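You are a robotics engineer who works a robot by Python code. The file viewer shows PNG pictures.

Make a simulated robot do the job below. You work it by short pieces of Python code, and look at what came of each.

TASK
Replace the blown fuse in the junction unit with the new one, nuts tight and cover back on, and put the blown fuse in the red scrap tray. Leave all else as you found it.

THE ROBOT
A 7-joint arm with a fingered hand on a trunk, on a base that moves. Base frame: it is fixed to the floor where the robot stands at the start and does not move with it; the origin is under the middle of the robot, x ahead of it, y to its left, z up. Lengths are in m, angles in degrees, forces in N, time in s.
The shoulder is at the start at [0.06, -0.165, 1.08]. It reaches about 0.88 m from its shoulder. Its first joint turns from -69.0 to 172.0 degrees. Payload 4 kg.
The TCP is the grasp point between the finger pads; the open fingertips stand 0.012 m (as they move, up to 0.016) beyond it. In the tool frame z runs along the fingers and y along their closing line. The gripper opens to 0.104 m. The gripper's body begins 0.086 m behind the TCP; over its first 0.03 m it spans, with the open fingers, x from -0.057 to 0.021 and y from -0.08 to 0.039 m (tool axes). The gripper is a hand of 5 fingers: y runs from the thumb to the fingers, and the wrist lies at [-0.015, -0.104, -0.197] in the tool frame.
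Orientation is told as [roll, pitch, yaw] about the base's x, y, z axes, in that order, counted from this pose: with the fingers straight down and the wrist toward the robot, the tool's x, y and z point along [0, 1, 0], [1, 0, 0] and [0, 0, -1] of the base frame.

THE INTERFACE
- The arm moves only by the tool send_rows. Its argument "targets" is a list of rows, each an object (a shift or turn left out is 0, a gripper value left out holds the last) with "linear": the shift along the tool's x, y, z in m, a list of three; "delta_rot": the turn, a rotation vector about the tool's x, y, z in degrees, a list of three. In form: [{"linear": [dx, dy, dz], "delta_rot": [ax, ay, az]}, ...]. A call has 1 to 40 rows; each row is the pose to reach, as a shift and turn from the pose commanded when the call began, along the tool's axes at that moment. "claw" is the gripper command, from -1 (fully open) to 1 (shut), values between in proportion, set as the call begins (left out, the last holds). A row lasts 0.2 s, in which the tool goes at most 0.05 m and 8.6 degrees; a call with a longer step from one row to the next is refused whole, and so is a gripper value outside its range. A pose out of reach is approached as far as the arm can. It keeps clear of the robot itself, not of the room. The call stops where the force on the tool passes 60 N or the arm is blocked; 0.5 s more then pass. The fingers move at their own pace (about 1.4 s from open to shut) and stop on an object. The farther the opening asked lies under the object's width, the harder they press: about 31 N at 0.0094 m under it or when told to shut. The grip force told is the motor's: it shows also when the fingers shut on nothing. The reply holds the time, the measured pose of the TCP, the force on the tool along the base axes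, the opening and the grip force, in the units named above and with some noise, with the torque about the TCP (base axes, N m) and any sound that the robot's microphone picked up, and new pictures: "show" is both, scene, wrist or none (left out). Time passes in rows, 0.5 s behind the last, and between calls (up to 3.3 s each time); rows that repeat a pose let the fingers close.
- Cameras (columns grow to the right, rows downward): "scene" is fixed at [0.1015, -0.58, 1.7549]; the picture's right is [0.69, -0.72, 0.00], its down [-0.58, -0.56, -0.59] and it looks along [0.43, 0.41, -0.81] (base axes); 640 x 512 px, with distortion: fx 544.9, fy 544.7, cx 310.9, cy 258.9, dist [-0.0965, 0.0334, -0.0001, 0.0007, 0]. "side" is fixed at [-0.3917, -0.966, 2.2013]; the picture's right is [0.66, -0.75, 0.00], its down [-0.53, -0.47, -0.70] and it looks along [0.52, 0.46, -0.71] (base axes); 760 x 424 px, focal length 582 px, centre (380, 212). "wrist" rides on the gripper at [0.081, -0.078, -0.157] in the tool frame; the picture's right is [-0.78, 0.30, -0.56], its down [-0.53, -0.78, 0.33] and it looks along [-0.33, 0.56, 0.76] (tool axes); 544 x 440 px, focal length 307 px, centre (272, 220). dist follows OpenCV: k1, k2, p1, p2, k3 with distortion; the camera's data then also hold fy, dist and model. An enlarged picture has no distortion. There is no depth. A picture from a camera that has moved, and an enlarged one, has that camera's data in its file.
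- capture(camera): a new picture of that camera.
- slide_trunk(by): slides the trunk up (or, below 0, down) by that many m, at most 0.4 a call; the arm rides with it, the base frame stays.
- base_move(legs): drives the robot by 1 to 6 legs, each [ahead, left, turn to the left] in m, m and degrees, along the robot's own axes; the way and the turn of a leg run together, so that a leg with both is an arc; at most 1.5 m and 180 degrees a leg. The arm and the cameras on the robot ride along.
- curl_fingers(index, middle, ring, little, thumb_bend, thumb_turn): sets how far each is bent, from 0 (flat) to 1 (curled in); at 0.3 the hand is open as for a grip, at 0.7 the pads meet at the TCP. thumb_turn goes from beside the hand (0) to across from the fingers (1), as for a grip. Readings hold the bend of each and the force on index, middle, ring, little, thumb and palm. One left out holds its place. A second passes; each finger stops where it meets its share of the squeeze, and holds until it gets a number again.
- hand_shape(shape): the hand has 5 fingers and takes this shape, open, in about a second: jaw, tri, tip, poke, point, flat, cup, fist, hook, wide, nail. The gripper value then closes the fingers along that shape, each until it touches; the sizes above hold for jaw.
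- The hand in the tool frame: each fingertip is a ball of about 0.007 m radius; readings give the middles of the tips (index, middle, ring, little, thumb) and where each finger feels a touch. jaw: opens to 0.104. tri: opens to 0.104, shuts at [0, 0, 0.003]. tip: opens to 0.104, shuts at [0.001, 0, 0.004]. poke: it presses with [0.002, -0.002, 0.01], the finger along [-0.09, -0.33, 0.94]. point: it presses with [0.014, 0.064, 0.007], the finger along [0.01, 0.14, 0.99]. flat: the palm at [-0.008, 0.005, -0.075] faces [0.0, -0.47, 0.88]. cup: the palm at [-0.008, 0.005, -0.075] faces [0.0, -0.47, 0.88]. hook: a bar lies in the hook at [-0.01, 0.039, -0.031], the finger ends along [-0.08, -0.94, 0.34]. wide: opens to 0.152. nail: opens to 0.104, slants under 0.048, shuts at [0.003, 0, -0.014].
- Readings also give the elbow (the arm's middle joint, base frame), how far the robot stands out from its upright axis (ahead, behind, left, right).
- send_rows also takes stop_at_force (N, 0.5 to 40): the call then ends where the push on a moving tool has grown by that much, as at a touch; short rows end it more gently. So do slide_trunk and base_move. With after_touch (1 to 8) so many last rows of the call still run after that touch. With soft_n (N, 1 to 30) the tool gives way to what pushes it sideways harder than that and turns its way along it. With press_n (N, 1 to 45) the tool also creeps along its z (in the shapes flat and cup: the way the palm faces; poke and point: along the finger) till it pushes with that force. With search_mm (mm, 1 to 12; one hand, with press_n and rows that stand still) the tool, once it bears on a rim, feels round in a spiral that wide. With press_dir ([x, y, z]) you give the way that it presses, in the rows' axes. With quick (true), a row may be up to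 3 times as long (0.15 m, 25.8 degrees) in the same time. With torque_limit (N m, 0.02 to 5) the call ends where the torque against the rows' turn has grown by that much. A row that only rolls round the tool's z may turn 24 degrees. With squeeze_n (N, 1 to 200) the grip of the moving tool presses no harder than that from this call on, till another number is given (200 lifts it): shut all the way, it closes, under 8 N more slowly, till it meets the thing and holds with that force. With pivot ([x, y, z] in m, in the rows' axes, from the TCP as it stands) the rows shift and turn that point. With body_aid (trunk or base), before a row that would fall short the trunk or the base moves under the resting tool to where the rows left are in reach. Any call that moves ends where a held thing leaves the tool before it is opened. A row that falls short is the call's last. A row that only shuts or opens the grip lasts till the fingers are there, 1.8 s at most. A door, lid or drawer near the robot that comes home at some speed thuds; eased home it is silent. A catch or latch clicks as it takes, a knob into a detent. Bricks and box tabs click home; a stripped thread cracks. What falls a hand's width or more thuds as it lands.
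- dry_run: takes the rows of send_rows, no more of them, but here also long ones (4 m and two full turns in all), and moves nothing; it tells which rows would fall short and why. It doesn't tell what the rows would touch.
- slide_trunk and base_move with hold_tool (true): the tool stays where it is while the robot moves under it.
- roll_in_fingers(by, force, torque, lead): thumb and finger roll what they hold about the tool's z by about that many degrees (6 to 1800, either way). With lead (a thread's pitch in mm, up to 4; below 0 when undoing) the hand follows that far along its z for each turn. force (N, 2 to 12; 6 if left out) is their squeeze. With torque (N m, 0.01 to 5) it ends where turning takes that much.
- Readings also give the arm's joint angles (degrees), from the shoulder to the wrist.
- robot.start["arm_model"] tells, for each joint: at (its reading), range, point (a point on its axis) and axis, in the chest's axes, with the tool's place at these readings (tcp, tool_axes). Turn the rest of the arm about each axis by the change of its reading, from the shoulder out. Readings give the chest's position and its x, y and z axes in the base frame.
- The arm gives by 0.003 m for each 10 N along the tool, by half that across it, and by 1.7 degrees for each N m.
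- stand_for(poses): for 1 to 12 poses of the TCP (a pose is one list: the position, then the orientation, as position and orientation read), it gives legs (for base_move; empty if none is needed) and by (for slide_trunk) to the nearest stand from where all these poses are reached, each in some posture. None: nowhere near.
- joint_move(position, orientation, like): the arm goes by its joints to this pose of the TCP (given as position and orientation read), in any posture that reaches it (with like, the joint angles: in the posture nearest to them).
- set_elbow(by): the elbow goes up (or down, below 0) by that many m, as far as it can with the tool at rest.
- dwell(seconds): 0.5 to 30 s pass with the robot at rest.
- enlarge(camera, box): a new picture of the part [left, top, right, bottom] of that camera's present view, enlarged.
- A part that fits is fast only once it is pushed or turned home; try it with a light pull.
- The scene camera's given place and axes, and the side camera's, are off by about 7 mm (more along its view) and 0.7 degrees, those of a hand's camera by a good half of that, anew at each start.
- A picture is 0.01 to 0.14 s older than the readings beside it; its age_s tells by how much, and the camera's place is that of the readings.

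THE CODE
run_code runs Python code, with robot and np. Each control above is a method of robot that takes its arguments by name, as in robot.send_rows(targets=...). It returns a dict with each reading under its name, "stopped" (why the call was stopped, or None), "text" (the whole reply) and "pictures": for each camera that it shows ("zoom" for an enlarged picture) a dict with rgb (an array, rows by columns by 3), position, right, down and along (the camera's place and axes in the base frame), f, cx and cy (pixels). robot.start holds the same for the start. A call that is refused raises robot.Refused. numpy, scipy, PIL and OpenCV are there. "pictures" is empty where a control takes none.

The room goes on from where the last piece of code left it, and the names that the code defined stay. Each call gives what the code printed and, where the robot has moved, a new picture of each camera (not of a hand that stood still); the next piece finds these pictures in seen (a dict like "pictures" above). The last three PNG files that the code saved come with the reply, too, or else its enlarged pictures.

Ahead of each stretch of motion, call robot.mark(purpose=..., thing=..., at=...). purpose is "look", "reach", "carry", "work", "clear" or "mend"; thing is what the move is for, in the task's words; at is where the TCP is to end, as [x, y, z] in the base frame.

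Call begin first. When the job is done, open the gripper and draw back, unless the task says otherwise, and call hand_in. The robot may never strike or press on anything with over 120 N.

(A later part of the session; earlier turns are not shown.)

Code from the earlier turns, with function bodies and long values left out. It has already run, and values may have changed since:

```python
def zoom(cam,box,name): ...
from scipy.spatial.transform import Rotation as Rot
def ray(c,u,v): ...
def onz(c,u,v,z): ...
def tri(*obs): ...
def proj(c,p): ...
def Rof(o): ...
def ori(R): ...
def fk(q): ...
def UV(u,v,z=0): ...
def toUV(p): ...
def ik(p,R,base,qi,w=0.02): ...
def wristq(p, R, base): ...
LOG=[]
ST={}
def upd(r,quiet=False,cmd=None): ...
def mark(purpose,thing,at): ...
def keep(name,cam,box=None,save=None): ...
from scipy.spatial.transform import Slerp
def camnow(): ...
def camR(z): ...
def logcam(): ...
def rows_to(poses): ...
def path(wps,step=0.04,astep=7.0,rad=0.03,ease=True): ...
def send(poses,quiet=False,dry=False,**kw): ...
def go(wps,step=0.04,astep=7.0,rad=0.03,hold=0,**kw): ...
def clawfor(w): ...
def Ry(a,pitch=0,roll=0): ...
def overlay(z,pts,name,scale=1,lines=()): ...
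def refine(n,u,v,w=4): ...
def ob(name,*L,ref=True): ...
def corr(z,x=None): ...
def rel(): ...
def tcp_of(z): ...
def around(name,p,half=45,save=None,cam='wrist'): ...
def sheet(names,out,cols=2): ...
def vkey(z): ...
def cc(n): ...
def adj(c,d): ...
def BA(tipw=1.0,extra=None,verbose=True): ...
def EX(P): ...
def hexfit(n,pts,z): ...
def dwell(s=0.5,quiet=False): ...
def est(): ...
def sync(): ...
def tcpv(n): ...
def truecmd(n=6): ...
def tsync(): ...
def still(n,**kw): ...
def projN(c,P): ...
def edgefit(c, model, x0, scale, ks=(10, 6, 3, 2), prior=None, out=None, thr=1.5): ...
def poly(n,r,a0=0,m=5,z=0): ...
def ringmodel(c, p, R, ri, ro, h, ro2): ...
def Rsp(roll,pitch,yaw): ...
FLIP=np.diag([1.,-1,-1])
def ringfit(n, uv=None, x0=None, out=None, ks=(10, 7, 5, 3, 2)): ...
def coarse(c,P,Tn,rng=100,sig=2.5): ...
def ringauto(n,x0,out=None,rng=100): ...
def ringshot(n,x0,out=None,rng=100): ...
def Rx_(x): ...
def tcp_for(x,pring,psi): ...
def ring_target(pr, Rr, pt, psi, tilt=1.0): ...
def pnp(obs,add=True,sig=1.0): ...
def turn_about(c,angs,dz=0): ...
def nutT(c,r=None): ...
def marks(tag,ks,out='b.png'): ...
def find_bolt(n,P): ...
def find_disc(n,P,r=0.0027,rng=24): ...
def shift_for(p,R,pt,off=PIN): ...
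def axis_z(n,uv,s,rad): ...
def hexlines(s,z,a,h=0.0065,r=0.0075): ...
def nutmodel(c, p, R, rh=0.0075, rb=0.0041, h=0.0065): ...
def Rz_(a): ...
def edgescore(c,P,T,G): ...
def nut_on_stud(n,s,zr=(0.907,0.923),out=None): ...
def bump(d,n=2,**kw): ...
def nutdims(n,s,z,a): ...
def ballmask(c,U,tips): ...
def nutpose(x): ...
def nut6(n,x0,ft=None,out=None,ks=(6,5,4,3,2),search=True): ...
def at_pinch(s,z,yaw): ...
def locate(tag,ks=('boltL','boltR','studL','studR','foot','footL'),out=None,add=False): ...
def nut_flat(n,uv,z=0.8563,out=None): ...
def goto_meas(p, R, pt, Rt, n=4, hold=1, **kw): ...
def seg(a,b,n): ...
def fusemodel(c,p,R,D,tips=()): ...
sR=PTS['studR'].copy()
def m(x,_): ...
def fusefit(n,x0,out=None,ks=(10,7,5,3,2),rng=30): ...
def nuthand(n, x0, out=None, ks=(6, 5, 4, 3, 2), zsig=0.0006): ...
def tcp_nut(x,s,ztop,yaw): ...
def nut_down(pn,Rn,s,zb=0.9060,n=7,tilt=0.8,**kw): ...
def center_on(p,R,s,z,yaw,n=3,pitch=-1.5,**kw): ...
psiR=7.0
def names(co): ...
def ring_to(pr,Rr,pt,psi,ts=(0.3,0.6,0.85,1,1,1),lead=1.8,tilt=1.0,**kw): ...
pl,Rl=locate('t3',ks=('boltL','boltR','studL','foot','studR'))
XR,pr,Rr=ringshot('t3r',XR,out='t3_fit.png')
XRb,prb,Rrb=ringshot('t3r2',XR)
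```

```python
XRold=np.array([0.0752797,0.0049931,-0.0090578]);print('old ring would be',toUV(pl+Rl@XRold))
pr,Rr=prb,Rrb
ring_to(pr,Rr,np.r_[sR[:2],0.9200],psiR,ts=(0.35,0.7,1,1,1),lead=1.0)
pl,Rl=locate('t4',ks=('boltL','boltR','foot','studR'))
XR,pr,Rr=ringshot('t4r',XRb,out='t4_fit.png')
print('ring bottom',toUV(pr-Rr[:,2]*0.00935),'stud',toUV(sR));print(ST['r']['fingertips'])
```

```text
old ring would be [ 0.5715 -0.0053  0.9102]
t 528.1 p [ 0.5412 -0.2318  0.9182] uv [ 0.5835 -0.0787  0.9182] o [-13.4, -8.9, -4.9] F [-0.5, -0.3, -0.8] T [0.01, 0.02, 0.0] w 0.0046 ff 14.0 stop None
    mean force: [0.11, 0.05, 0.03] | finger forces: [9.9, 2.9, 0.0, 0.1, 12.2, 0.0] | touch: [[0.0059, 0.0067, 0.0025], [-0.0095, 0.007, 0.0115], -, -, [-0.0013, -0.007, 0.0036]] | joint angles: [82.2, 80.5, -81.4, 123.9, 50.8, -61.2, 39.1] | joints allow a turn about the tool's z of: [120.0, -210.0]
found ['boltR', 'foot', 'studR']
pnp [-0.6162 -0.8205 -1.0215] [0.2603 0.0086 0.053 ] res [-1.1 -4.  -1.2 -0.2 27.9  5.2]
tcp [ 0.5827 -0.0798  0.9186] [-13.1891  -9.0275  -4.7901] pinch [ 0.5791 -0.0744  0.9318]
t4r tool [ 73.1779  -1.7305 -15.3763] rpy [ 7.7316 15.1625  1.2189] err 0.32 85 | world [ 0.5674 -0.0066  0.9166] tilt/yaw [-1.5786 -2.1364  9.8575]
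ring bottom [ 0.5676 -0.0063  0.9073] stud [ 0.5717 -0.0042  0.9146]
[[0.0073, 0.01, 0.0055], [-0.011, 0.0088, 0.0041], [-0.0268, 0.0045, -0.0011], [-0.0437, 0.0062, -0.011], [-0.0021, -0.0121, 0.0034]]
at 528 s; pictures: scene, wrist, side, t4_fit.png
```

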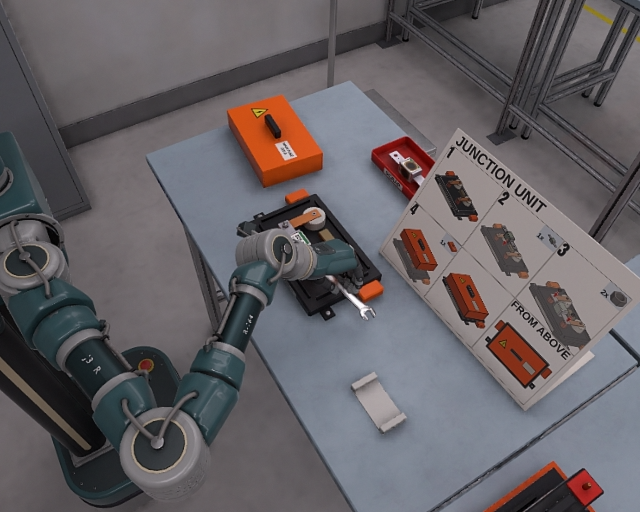

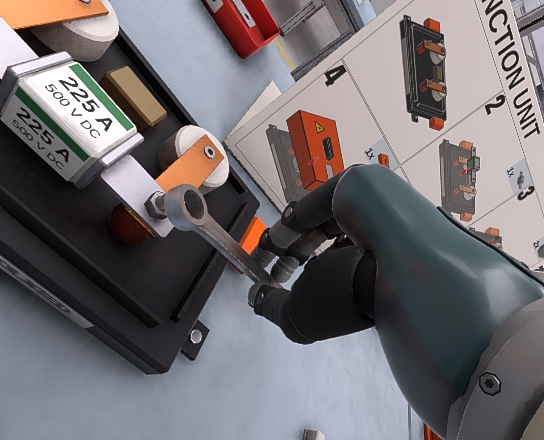

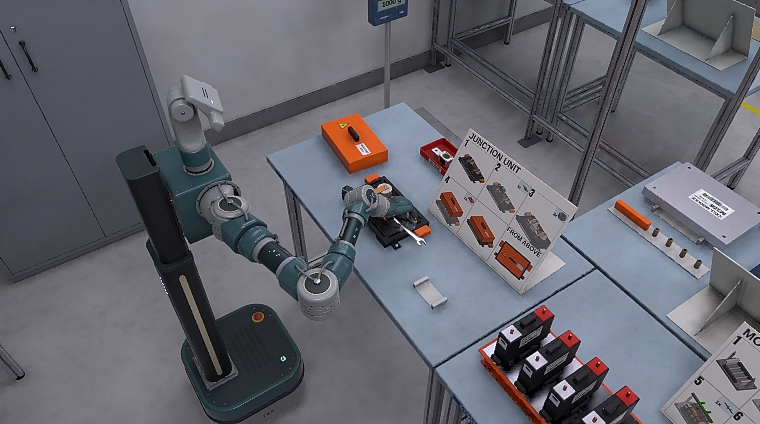

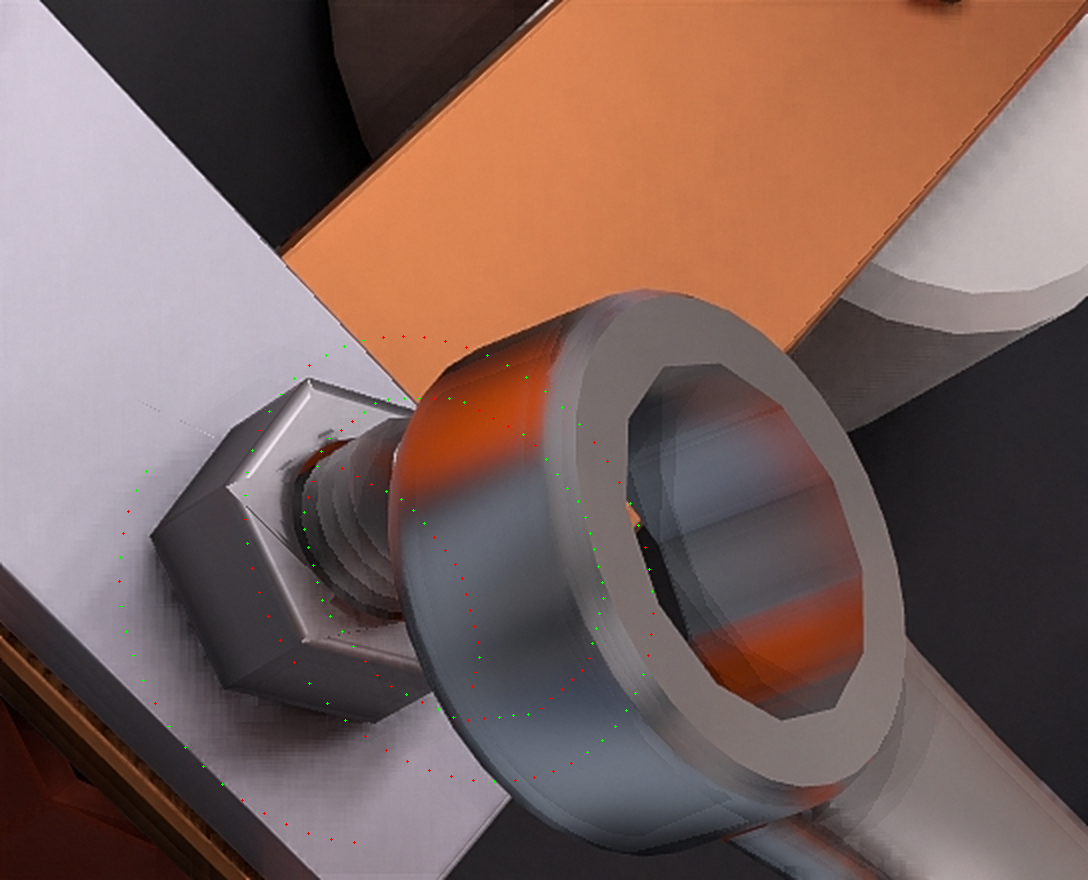

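```python
pl,Rl=locate('t4b',ks=('boltR','foot'))
XR,pr,Rr=ringshot('t4r2',[0.069,0.003,-0.030,20,23,3],out='t4_fit.png')
print(toUV(pr),toUV(Rr[:,0]),toUV(Rr[:,2]),'open end',toUV(pr-0.148*Rr[:,0]))
keep('t4g','wrist',[215,215,345,320],save='t4g.png')
keep('t4s','scene',[300,245,400,335],save='t4s.png')
```

```text
found ['boltR']
pnp [-0.4209  0.3393 -0.8486] [0.025  0.0472 0.0075] res [-0.2  0.1]
tcp [ 0.5825 -0.0792  0.9192] [-13.4298  -9.0087  -4.7977] pinch [ 0.5789 -0.0737  0.9324]
t4r2 tool [ 65.5119  -4.7703 -35.2648] rpy [15.5692 27.2669 -3.5519] err 0.09 126 | world [ 0.5616 -0.01    0.9373] tilt/yaw [  7.1789 -13.1782  16.1183]
[ 0.5616 -0.01    0.9373] [-0.2703  0.9354  0.228 ] [ 0.1829 -0.1826  0.966 ] open end [ 0.6016 -0.1485  0.9035]
at 528 s; pictures: t4_fit.png, t4g.png, t4s.png
```

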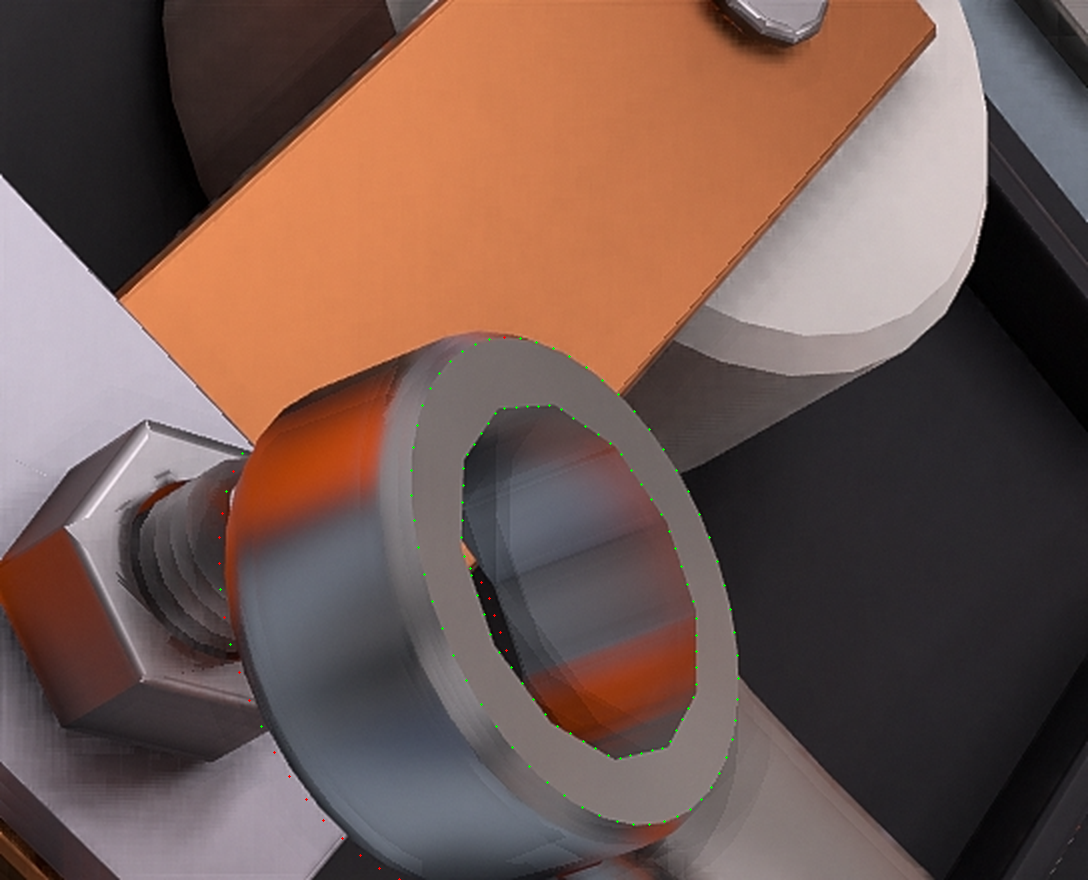

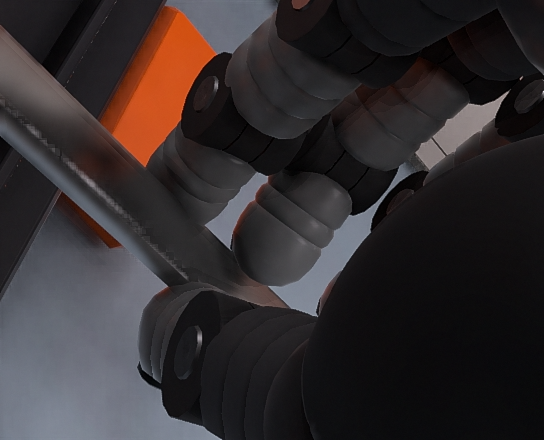

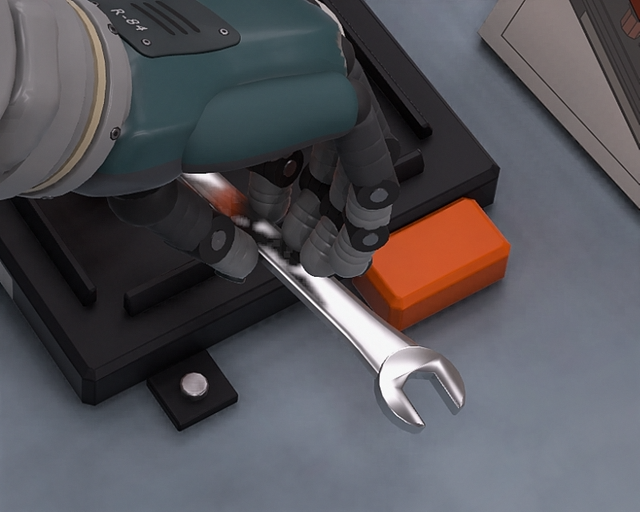

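```python
pt,Rt=tcp_for(XR,UV(0.536,-0.2125,0.890),0);print(toUV(pt),ori(Rt))
mark('mend','spanner',pt)
p0=ST['cp'].copy()
wps=[(np.r_[(p0+(pt-p0)*0.6)[:2],p0[2]],Rot.from_matrix([ST['cR'],Rt]).mean([0.3,0.7]).as_matrix()),(pt,Rt)]
go(wps,rad=0.04,dry=True)
go(wps,rad=0.04,squeeze_n=8)
XR,pr,Rr=ringshot('t5r',XR,out='t5_fit.png')
print(toUV(pr),toUV(Rr[:,0]),toUV(Rr[:,2]),'open end',toUV(pr-0.148*Rr[:,0]));print(ST['r']['fingertips'])
```

```text
[ 0.537 -0.287  0.889] [-26.3353 -17.1712 -18.8042]
7 rows every row is in reach
fingertips at the last pose, as now bent (base frame): [[0.453, -0.42, 0.884], [0.445, -0.434, 0.893], [0.434, -0.443, 0.902], [0.427, -0.45, 0.919], [0.429, -0.419, 0.883]]
t 530.1 p [ 0.438  -0.4184  0.8879] uv [ 0.5339 -0.2861  0.8879] o [-26.1, -17.1, -18.9] F [-0.2, 0.0, -0.3] T [-0.04, -0.01, 0.02] w 0.0052 ff 7.7 stop None
    finger forces: [7.2, 0.4, 0.1, 0.0, 7.4, 0.1] | touch: [[0.0056, 0.0056, 0.0037], [-0.0083, 0.005, 0.0088], -, -, [0.0006, -0.0072, 0.0046]] | joint angles: [74.5, 100.4, -87.7, 118.4, 26.5, -46.1, 48.3] | joints allow a turn about the tool's z of: [130.0, -210.0]
t5r tool [ 65.8242   0.9874 -35.8406] rpy [11.9199 27.8154  1.8978] err 0.1 121 | world [ 0.5391 -0.2116  0.8921] tilt/yaw [-5.8452 -2.0981 -4.3686]
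[ 0.5391 -0.2116  0.8921] [0.0761 0.9964 0.0366] [-0.1043 -0.0286  0.9941] open end [ 0.5278 -0.3591  0.8867]
[[0.0066, 0.0096, 0.0051], [-0.0113, 0.0079, 0.0041], [-0.0265, 0.0042, -0.0007], [-0.0437, 0.0062, -0.011], [-0.0003, -0.0124, 0.0035]]
at 530 s; pictures: scene, wrist, side, t5_fit.png
```

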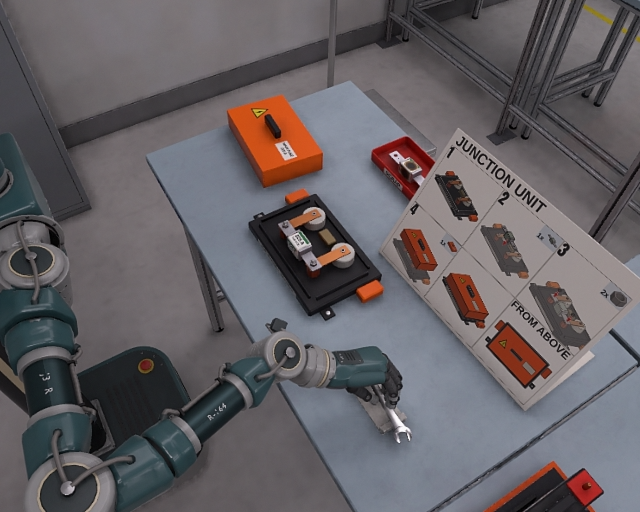

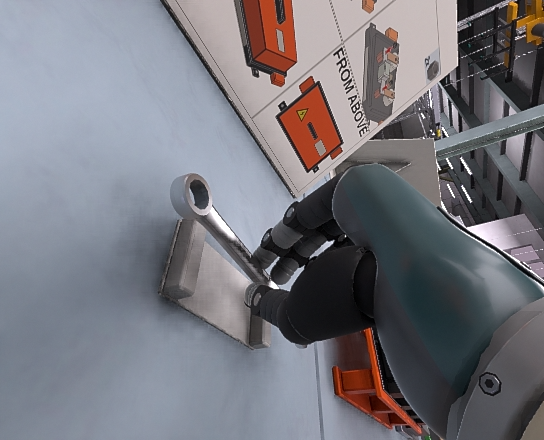

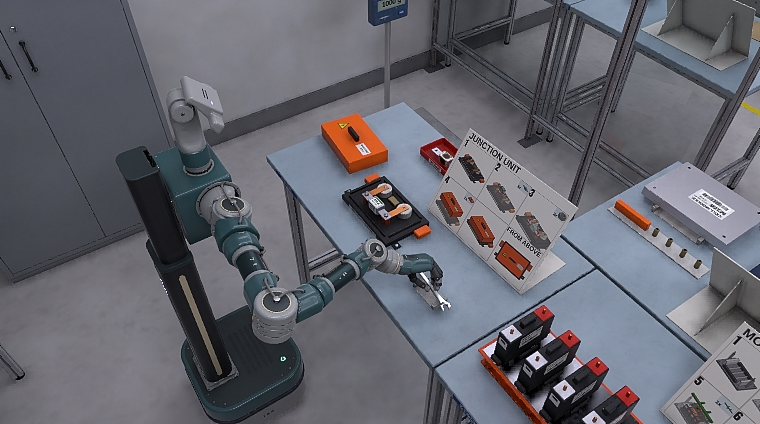

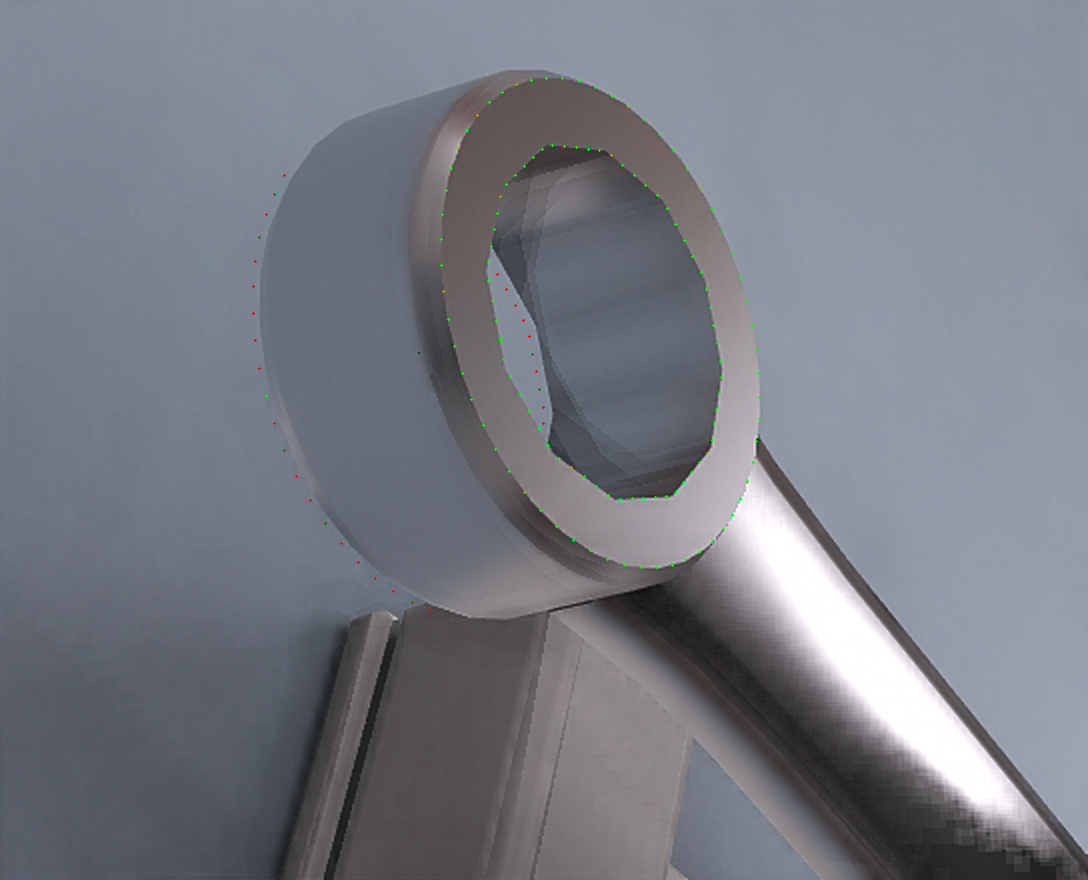

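```python
r=ring_to(pr,Rr,UV(0.536,-0.2125,0.8733),0,ts=(0.3,0.55,0.75,0.9,1),lead=1.6,stop_at_force=2)
if r['stopped']: tsync()
still(1,claw=clawfor(0.03))
p,R=tcp_of(camnow())
x0=np.r_[R.T@(UV(0.536,-0.2125,0.8733)-p),Rot.from_matrix(R.T@Rsp(0,0,0)@FLIP.T).as_euler('xyz',degrees=True)];print(x0)
XRs,pr,Rr=ringshot('t6r',x0)
for l in LOG:
    if l.get('shape')=='tri': print(l['clock'],l['gripper_width'],l['finger_force'],(np.array(l['fingertips'])*1000).round(1).tolist())
```

```text
t 531.9 p [ 0.4435 -0.4216  0.8725] uv [ 0.54   -0.2877  0.8725] o [-28.0, -11.4, -13.8] F [0.2, 0.9, 0.5] T [0.02, 0.0, 0.0] w 0.0057 ff 8.1 stop stopped in row 5: the force on the tool changed by as much as was asked; the commanded pose now lies on the row's line, as far along as the tool got
    finger forces: [6.8, 1.0, 0.0, 0.0, 7.6, 0.0] | touch: [[0.0056, 0.0056, 0.004], [-0.0105, 0.0057, 0.0102], -, -, [-0.0001, -0.0081, 0.0041]] | joint angles: [72.6, 98.3, -86.0, 115.2, 33.3, -44.8, 37.6] | joints allow a turn about the tool's z of: [130.0, -200.0] | stopped in row 5: the force on the tool changed by as much as was asked; the commanded pose now lies on the row's line, as far along as the tool got
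t 533.3 p [ 0.4426 -0.4201  0.8725] uv [ 0.5388 -0.2865  0.8725] o [-28.1, -11.5, -14.0] F [-0.1, 0.6, 0.3] T [-0.01, 0.02, -0.02] w 0.03 ff 0.0 stop None
    mean force: [0.08, -0.06, 0.26] | finger forces: [0.0, 0.0, 0.0, 0.0, 0.0, 0.0] | joint angles: [72.5, 98.4, -86.0, 115.4, 33.1, -44.9, 37.7] | joints allow a turn about the tool's z of: [130.0, -200.0]
[ 0.0657 -0.0011 -0.0347 12.196  27.6878  1.7604]
t6r tool [ 65.1245  -0.5373 -35.7218] rpy [13.2977 27.7793  0.9978] err 0.12 123 | world [ 0.5363 -0.2125  0.8746] tilt/yaw [1.4569 0.051  0.6792]
282.4 0.0943 0.1 [[7.7, 53.2, 5.2], [-8.6, 56.3, 3.9], [-25.3, -7.4, -55.2], [-36.0, -7.8, -62.2], [0.9, -56.9, 2.0]]
283.9 0.0521 0.0 [[7.9, 33.0, 4.4], [-8.8, 31.9, 3.7], [-25.3, -7.4, -55.2], [-36.0, -7.8, -62.2], [0.2, -34.1, 1.7]]
285.3 0.0464 0.1 [[7.7, 29.7, 4.0], [-8.5, 29.9, 3.4], [-25.1, -6.8, -56.1], [-36.0, -7.8, -62.2], [0.5, -30.6, 2.8]]
287.4 0.0249 15.0 [[8.8, 18.9, 3.8], [-8.9, 18.6, 4.4], [-25.2, -7.3, -63.2], [-36.0, -7.0, -68.2], [0.3, -24.3, 2.8]]
288.9 0.0252 15.2 [[8.8, 18.9, 3.8], [-8.9, 18.6, 4.4], [-24.1, -4.8, -65.1], [-37.5, -6.5, -69.8], [0.3, -24.3, 2.8]]
292.4 0.0256 15.0 [[7.9, 16.6, 4.2], [-8.9, 18.6, 4.4], [-24.8, -3.6, -65.3], [-36.8, -5.6, -71.3], [-1.2, -24.2, 2.9]]
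294.3 0.0252 14.7 [[7.9, 16.6, 4.2], [-8.9, 18.6, 4.4], [-24.8, -3.6, -65.3], [-36.8, -5.6, -71.3], [-0.6, -23.7, 3.4]]
296.0 0.0388 0.1 [[7.9, 26.7, 4.0], [-8.9, 27.2, 3.5], [-25.3, -6.1, -57.0], [-36.0, -8.3, -62.1], [0.5, -28.2, 3.7]]
301.0 0.0385 0.0 [[7.9, 26.7, 4.0], [-8.9, 27.2, 3.5], [-26.0, -7.0, -56.1], [-36.8, -8.8, -62.0], [0.5, -28.2, 3.7]]
302.5 0.0454 0.1 [[8.7, 31.0, 4.1], [-9.1, 31.2, 4.0], [-26.0, -7.0, -56.1], [-36.8, -8.8, -62.0], [0.2, -32.4, 3.3]]
304.3 0.0263 15.1 [[9.0, 20.0, 3.8], [-8.6, 20.3, 4.1], [-25.2, -7.0, -63.4], [-35.5, -7.1, -68.3], [0.6, -22.7, 3.1]]
308.6 0.0257 14.5 [[9.0, 20.0, 3.8], [-8.6, 20.3, 4.1], [-24.7, -5.7, -64.6], [-36.9, -5.6, -70.4], [0.6, -22.7, 3.1]]
311.1 0.0259 14.8 [[9.0, 20.0, 3.8], [-9.8, 19.0, 3.8], [-24.7, -5.7, -64.6], [-36.9, -5.6, -70.4], [0.6, -22.7, 3.1]]
312.9 0.043 0.0 [[7.9, 29.3, 3.3], [-9.1, 28.9, 4.1], [-25.0, -6.7, -55.7], [-35.5, -7.5, -62.0], [-1.8, -30.7, 2.4]]
316.0 0.0428 0.0 [[7.9, 29.3, 3.3], [-9.1, 28.9, 4.1], [-25.1, -6.9, -54.8], [-35.5, -7.5, -62.0], [-1.8, -30.7, 2.4]]
at 533 s; pictures: scene, wrist, side, 1527_zoom.png
```

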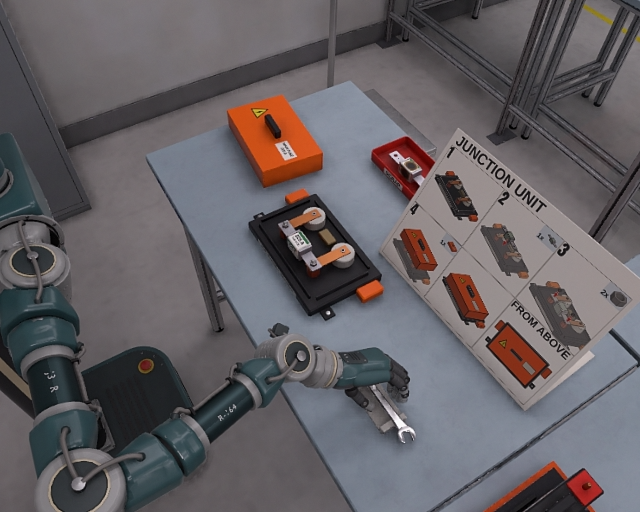

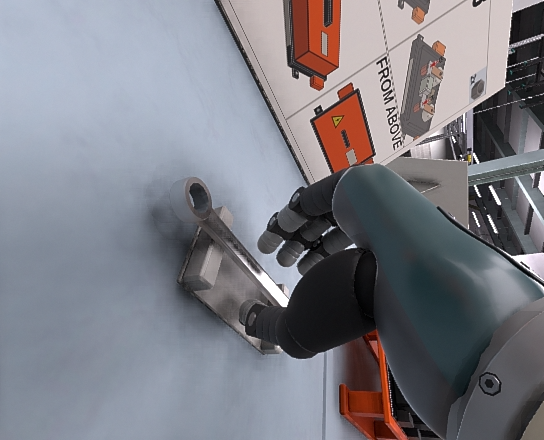

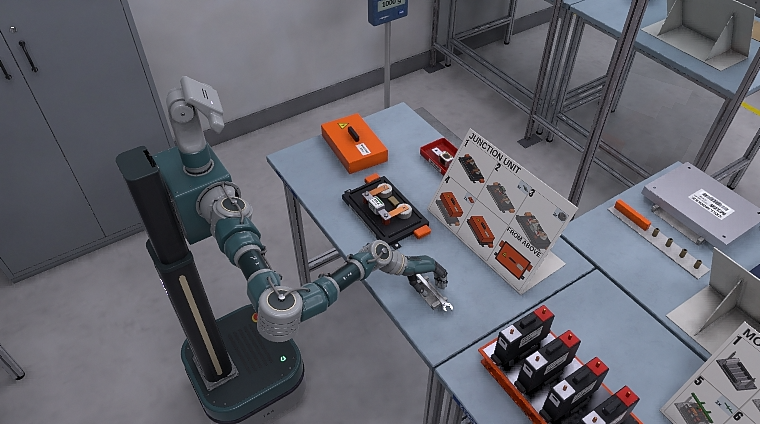

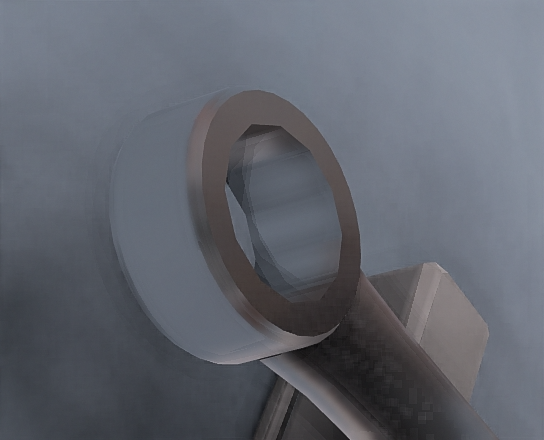

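```python
Rk=Ry(0.5)@Rot.from_euler('x',-2.5,degrees=True).as_matrix()
p0=ST['cp'].copy()
go([(p0+[0,0,0.012],Rot.from_matrix([ST['cR'],Rk]).mean([0.75,0.25]).as_matrix()),(UV(0.537,-0.288,0.894),Rk)],step=0.02,rad=0.01)
cmd=(ST['cp'],ST['cR']);upd(robot.hand_shape(shape='tri'),cmd=cmd)
p,R=tcp_of(camnow())
XRs,pr,Rr=ringshot('t7r',np.r_[R.T@(UV(0.536,-0.2125,0.8735)-p),2.5,0,0])
p,R=tcpv('t7r');print(toUV(p),ori(R))
pg=pr-0.0755*Rr[:,0];pg[2]=pr[2]-0.0014
mark('reach','spanner',pg)
goto_meas(p,R,pg,Rk,n=5,hold=2,claw=clawfor(0.03))
XRs,pr,Rr=ringshot('t8r',[0.076,0,-0.0014,2.5,0,0],out='t8_fit.png')
p,R=tcpv('t8r');print(toUV(p),ori(R),toUV(pg),ST['r']['fingertips'])
```

```text
t 534.9 p [ 0.4404 -0.4217  0.894 ] uv [ 0.5371 -0.2887  0.894 ] o [0.9, -2.8, -14.8] F [0.4, 0.1, -1.0] T [0.02, -0.01, -0.01] w 0.0295 ff 0.1 stop None
    finger forces: [0.0, 0.0, 0.0, 0.1, 0.1, 0.0] | joint angles: [74.3, 97.0, -77.4, 96.7, 92.9, -46.9, -1.1] | joints allow a turn about the tool's z of: [180.0, -150.0]
t 535.8 p [ 0.4405 -0.4217  0.8938] uv [ 0.5372 -0.2886  0.8938] o [0.8, -2.8, -14.8] F [-0.3, 0.0, -0.1] T [0.0, 0.02, 0.0] w 0.0962 ff 0.0 stop None
    finger forces: [0.0, 0.0, 0.0, 0.1, 0.0, 0.0] | joint angles: [74.3, 97.0, -77.5, 96.7, 92.7, -46.9, -1.0]
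t7r tool [74.425  -0.4456 20.5978] rpy [ 3.3676 -0.7373  0.1285] err 0.25 153 | world [ 0.5367 -0.2134  0.8739] tilt/yaw [ 0.5436 -0.0585  0.702 ]
[ 0.5373 -0.2881  0.8935] [  0.7895  -2.8258 -14.6723]
t 537.8 p [ 0.4411 -0.4225  0.8725] uv [ 0.538  -0.2893  0.8725] o [-0.2, -2.6, -15.1] F [0.8, 0.3, -0.3] T [0.0, 0.0, 0.01] w 0.0322 ff 0.0 stop None
    mean force: [-0.31, 0.22, -0.03] | finger forces: [0.0, 0.0, 0.0, 0.0, 0.0, 0.1] | joint angles: [72.3, 96.6, -79.1, 97.0, 90.3, -43.5, 0.6] | joints allow a turn about the tool's z of: [180.0, -150.0]
t8r tool [75.9116 -0.2591 -1.7678] rpy [ 3.0334  0.1191 -0.473 ] err 0.26 155 | world [ 0.5371 -0.2134  0.8744] tilt/yaw [0.3525 0.1492 0.7917]
[ 0.5379 -0.2893  0.873 ] [ -0.2462  -2.6831 -15.1749] [ 0.5376 -0.2889  0.8725] [[0.008, 0.0222, 0.0042], [-0.0076, 0.0239, 0.0035], [-0.0247, -0.0069, -0.0564], [-0.0359, -0.0094, -0.0621], [0.0001, -0.0227, 0.0025]]
at 538 s; pictures: scene, wrist, side, t8_fit.png
```

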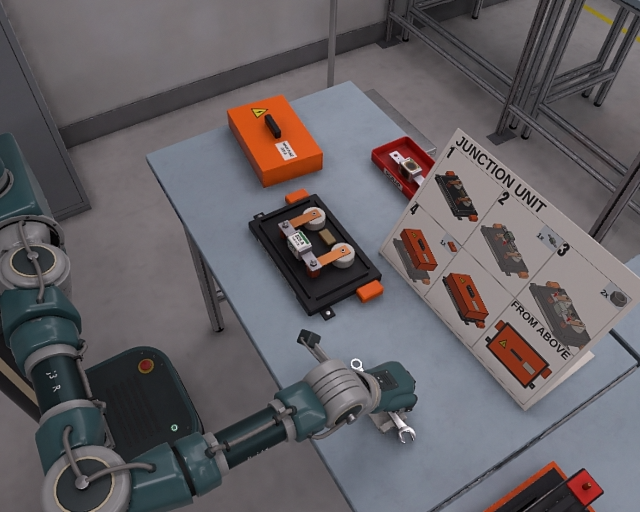

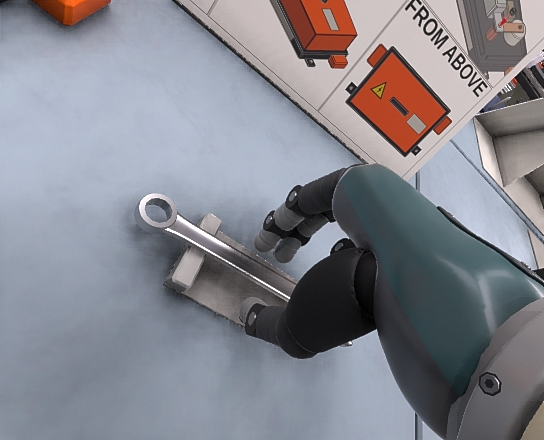

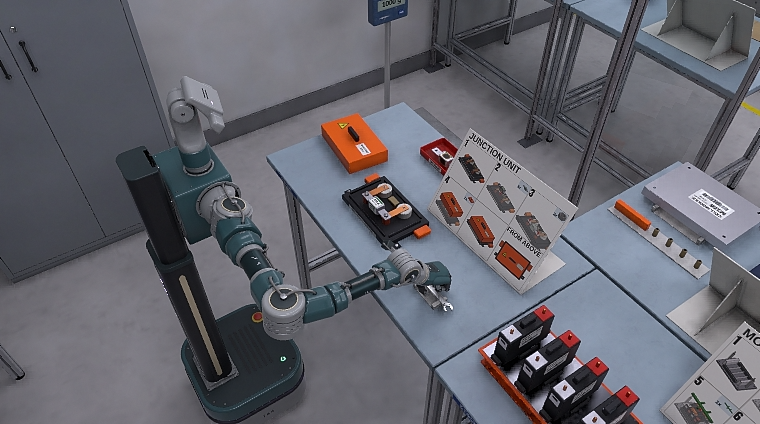

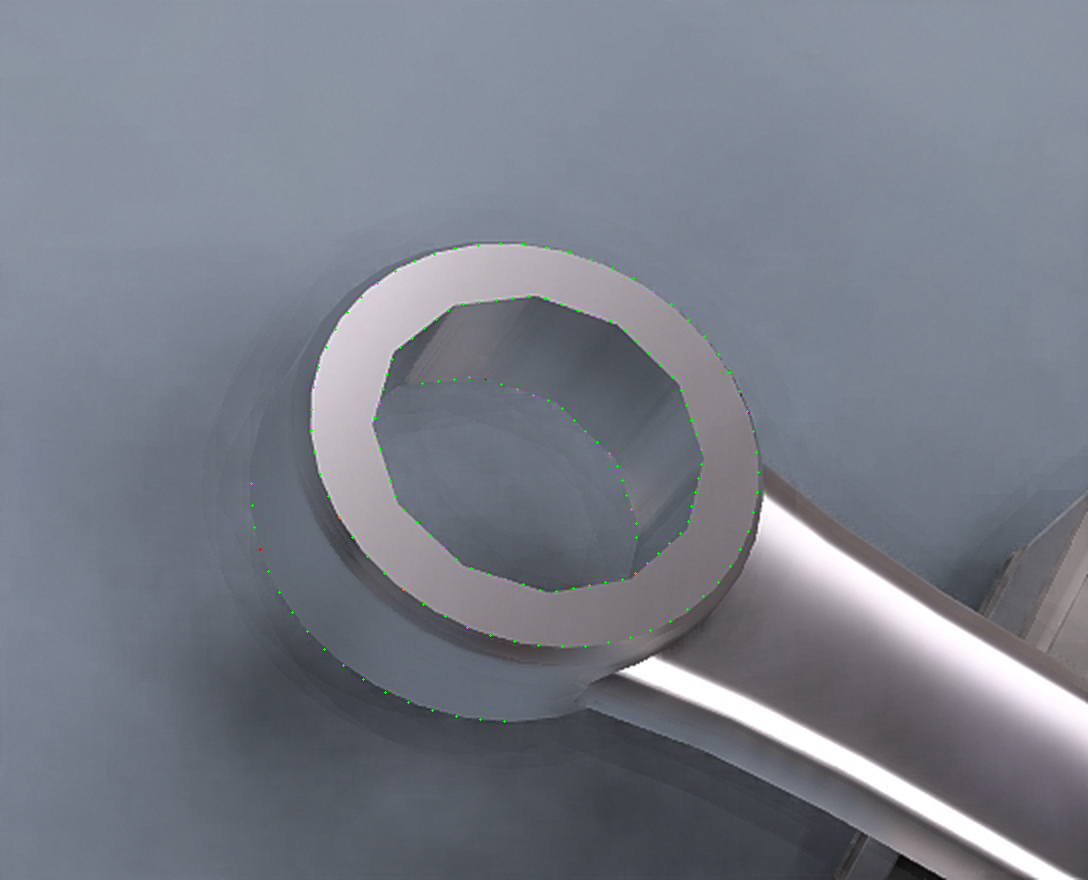

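```python
r=still(1,claw=1,squeeze_n=14)
XR,pr,Rr=ringshot('t9r',XRs)
mark('carry','spanner',tcp_for(XR,np.r_[sR[:2],0.925],7)[0])
p0=ST['cp'].copy()
r=send([(p0+[0,0,z],ST['cR']) for z in (0.005,0.012)])
XR,pr,Rr=ringshot('t10r',XR,out='t10_fit.png')
print(r['fingertips'])
```

```text
t 539.5 p [ 0.441  -0.4225  0.8722] uv [ 0.5379 -0.2893  0.8722] o [-0.2, -2.6, -15.1] F [0.5, 0.2, 0.2] T [0.02, -0.01, 0.01] w 0.0105 ff 14.0 stop None
    mean force: [0.2, -0.05, 0.08] | finger forces: [6.0, 6.4, 0.0, 0.0, 12.4, 0.0] | touch: [[0.0089, 0.0069, 0.0041], [-0.0088, 0.007, 0.0028], -, -, [0.0002, -0.0072, 0.0032]] | joint angles: [72.3, 96.6, -79.1, 97.0, 90.3, -43.5, 0.6] | joints allow a turn about the tool's z of: [180.0, -150.0]
t9r tool [75.9763 -1.9688 -2.1267] rpy [ 3.1518  0.1743 -0.5914] err 0.28 154 | world [ 0.5354 -0.2133  0.8744] tilt/yaw [0.484  0.0931 0.9118]
t 540.4 p [ 0.4413 -0.4207  0.8838] uv [ 0.5377 -0.2875  0.8838] o [-0.2, -2.6, -15.1] F [0.2, -1.0, 0.1] T [0.02, 0.01, 0.03] w 0.0104 ff 13.9 stop None
    finger forces: [6.3, 6.1, 0.0, 0.0, 12.3, 0.1] | touch: [[0.0095, 0.0062, 0.0038], [-0.0095, 0.0072, 0.0031], -, -, [0.0003, -0.0067, 0.0029]] | joint angles: [73.0, 96.9, -77.7, 97.2, 90.6, -45.6, 0.5] | joints allow a turn about the tool's z of: [180.0, -150.0]
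t10r tool [75.8338 -2.5011 -2.7458] rpy [ 3.1056  0.4513 -0.7971] err 0.26 155 | world [ 0.5341 -0.2132  0.887 ] tilt/yaw [ 0.4469 -0.244   1.2272]
[[0.0083, 0.0116, 0.0043], [-0.0092, 0.0114, 0.004], [-0.025, -0.0063, -0.065], [-0.037, -0.0059, -0.0701], [-0.0005, -0.0118, 0.0025]]
at 540 s; pictures: scene, wrist, side, t10_fit.png
```

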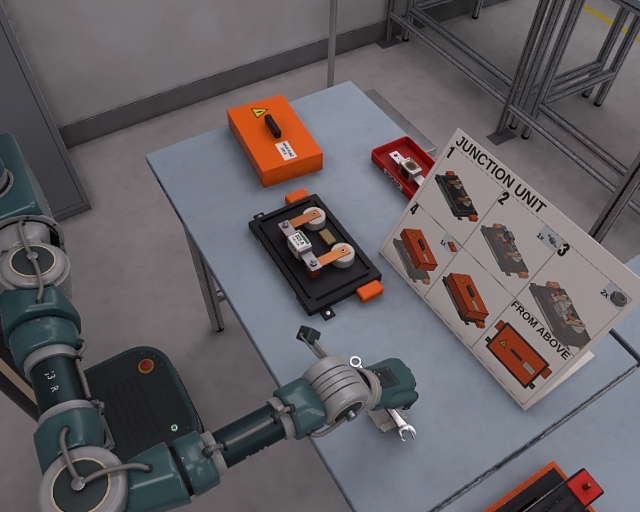

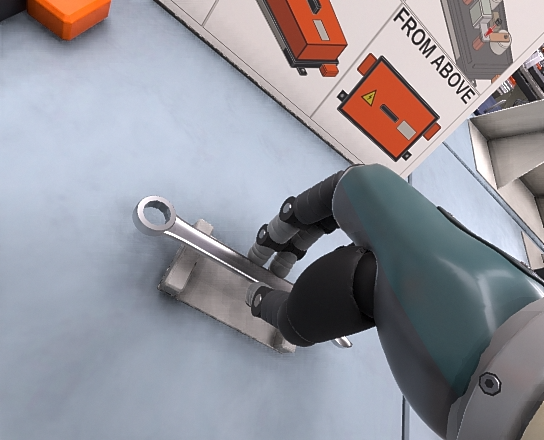

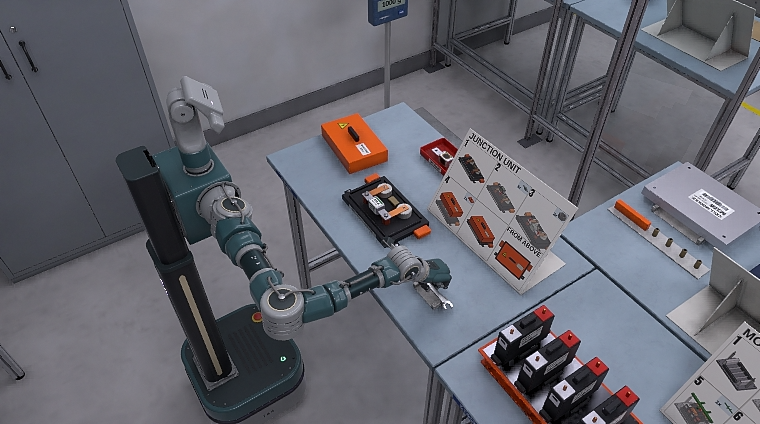

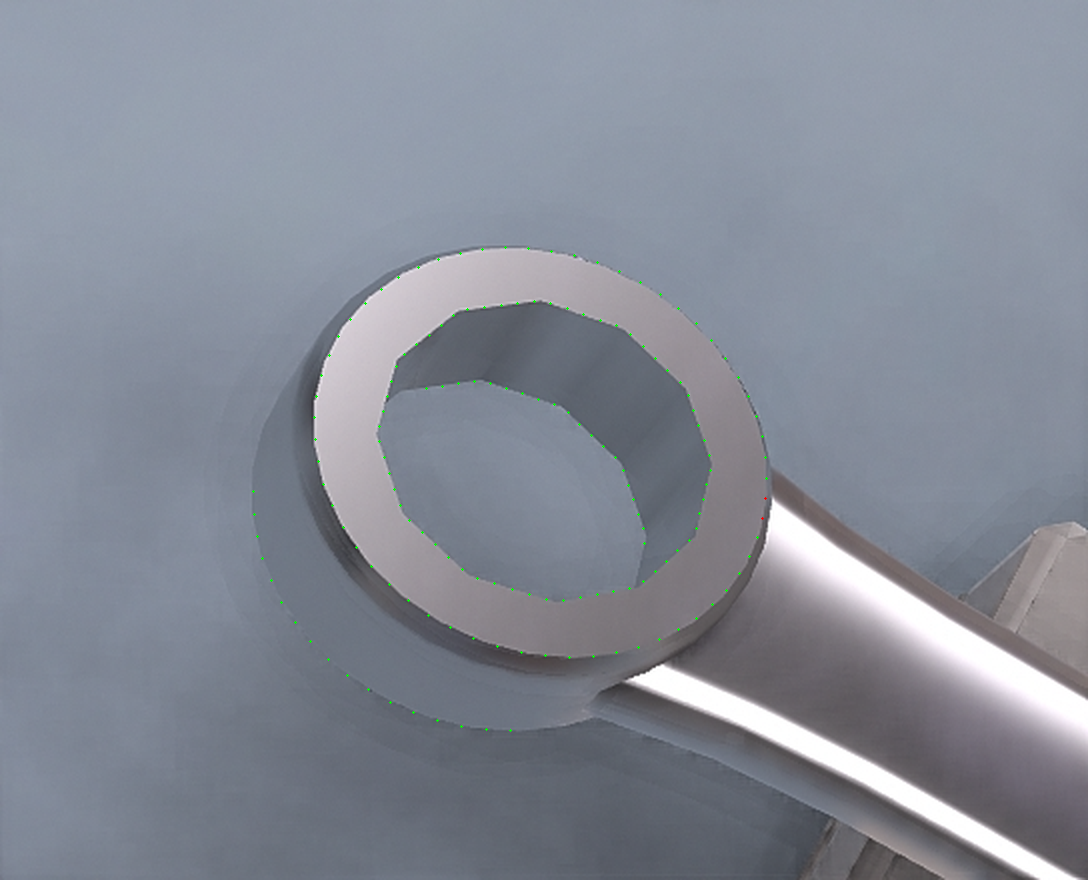

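```python
pt,Rt=tcp_for(XR,np.r_[sR[:2],0.929],7.0);print(toUV(pt),ori(Rt))
p0=ST['cp'].copy()
wps=[(p0+[0,0,0.05]+(pt-p0)*[0.1,0.1,0],ST['cR']),(np.r_[(p0+(pt-p0)*0.75)[:2],0.936],Rt),(pt,Rt)]
go(wps,hold=2,rad=0.03)
KS=('boltL','boltR','studL','foot')
pl,Rl=locate('u1',ks=KS)
XR,pr,Rr=ringshot('u1r',XR,out='u1_fit.png')
```

```text
[ 0.5825 -0.0793  0.9269] [-0.408  -3.1116 -9.2982]
t 542.5 p [ 0.5379 -0.2309  0.9302] uv [ 0.58   -0.0788  0.9302] o [0.1, -3.6, -9.1] F [-0.5, -0.2, -0.5] T [0.01, -0.01, 0.02] w 0.0099 ff 13.9 stop None
    mean force: [0.25, -0.06, -0.91] | finger forces: [6.9, 5.5, 0.0, 0.1, 12.2, 0.1] | touch: [[0.0081, 0.006, 0.0026], [-0.0089, 0.0065, 0.0026], -, -, [0.0012, -0.0077, 0.0033]] | joint angles: [75.2, 80.7, -69.2, 117.0, 69.2, -61.7, 34.1] | joints allow a turn about the tool's z of: [140.0, -190.0]
found ['boltL', 'boltR', 'foot']
pnp [ 0.3596  0.0627 -0.758 ] [ 0.016  -0.0162  0.0279] res [-0.3  0.1  0.5  0.3 -0.3 -0.5]
tcp [ 0.5796 -0.0791  0.9312] [ 0.162  -3.4804 -9.165 ] pinch [ 0.578  -0.0765  0.9456]
u1r tool [75.9927 -2.3487 -3.1384] rpy [ 1.5375  1.016  -0.4023] err 0.27 159 | world [ 0.5687 -0.0038  0.9344] tilt/yaw [-1.9446 -1.1514  6.8081]
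at 543 s; pictures: scene, wrist, side, u1_fit.png
```

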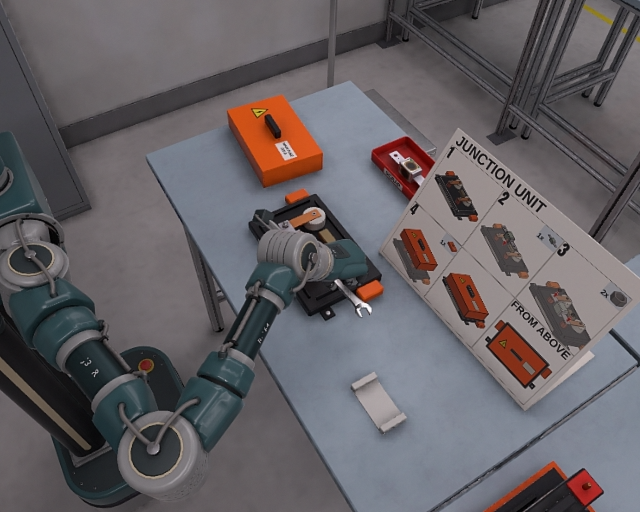

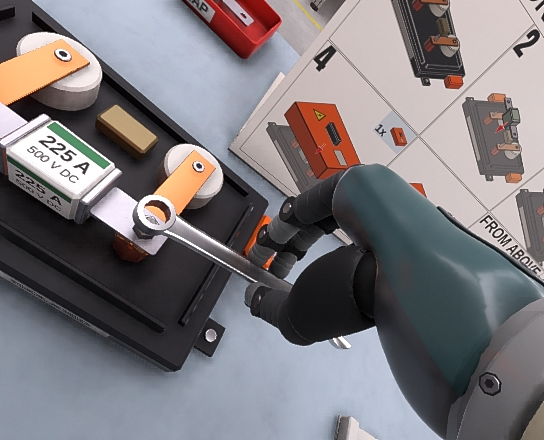

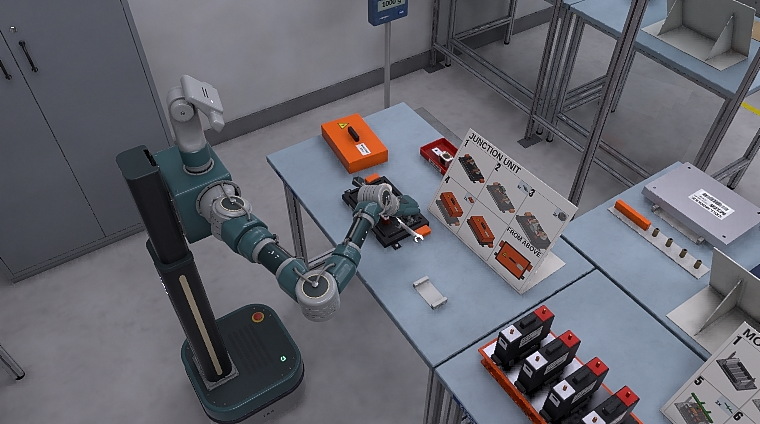

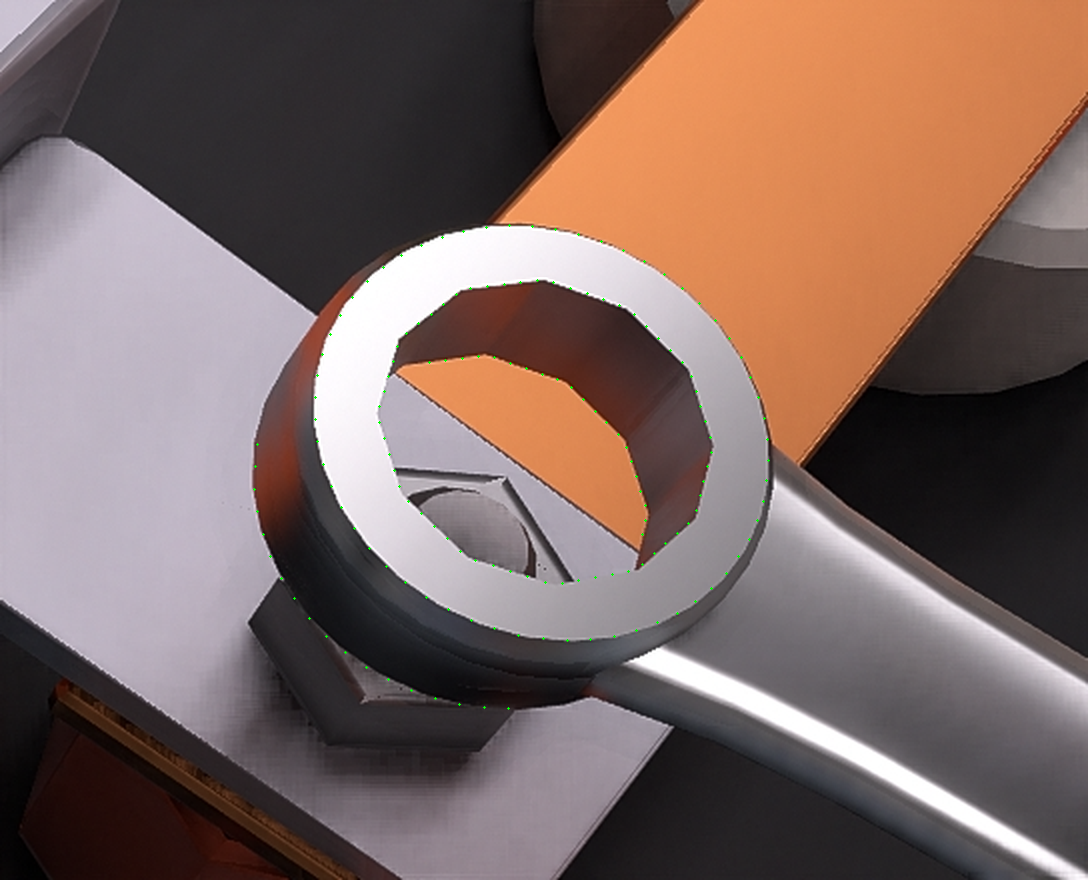

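```python
mark('work','right nut',tcp_for(XR,np.r_[sR[:2],0.912],psiR)[0])
ring_to(pr,Rr,np.r_[sR[:2],0.9200]+(UV(0,0.0005,0)-UV(0,0,0)),psiR)
pl,Rl=locate('u2',ks=KS+('studR',))
XR,pr,Rr=ringshot('u2r',XR,out='u2_fit.png')
print('ring bottom',toUV(pr-Rr[:,2]*0.00935),'stud',toUV(sR))
```

```text
t 543.8 p [ 0.542  -0.2336  0.9179] uv [ 0.5847 -0.0803  0.9179] o [-0.9, -1.5, -8.7] F [-0.1, -0.3, -0.5] T [-0.01, 0.01, 0.0] w 0.0099 ff 14.3 stop None
    mean force: [0.05, 0.27, -0.53] | finger forces: [6.9, 5.4, 0.1, 0.0, 12.3, 0.0] | touch: [[0.0096, 0.0063, 0.003], [-0.0087, 0.0065, 0.0029], -, -, [0.0002, -0.0078, 0.0037]] | joint angles: [74.6, 78.7, -69.8, 115.2, 68.3, -63.0, 33.1] | joints allow a turn about the tool's z of: [140.0, -190.0]
found ['boltR', 'foot', 'studR']
pnp [-0.5973 -0.9722  0.199 ] [-0.0198  0.02   -0.0476] res [ 0.1 -0.1 -0.2  0.2  0.1  0.1]
tcp [ 0.5844 -0.0797  0.9174] [-0.8928 -1.4855 -8.6385] pinch [ 0.5833 -0.0768  0.9318]
u2r tool [76.0201 -2.4498 -3.3538] rpy [ 1.6591  1.0629 -0.306 ] err 0.27 158 | world [ 0.5728 -0.0045  0.9195] tilt/yaw [ 0.1783 -0.1621  7.1718]
ring bottom [ 0.5728 -0.0044  0.9101] stud [ 0.5717 -0.0042  0.9146]
at 544 s; pictures: scene, wrist, side, u2_fit.png
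```

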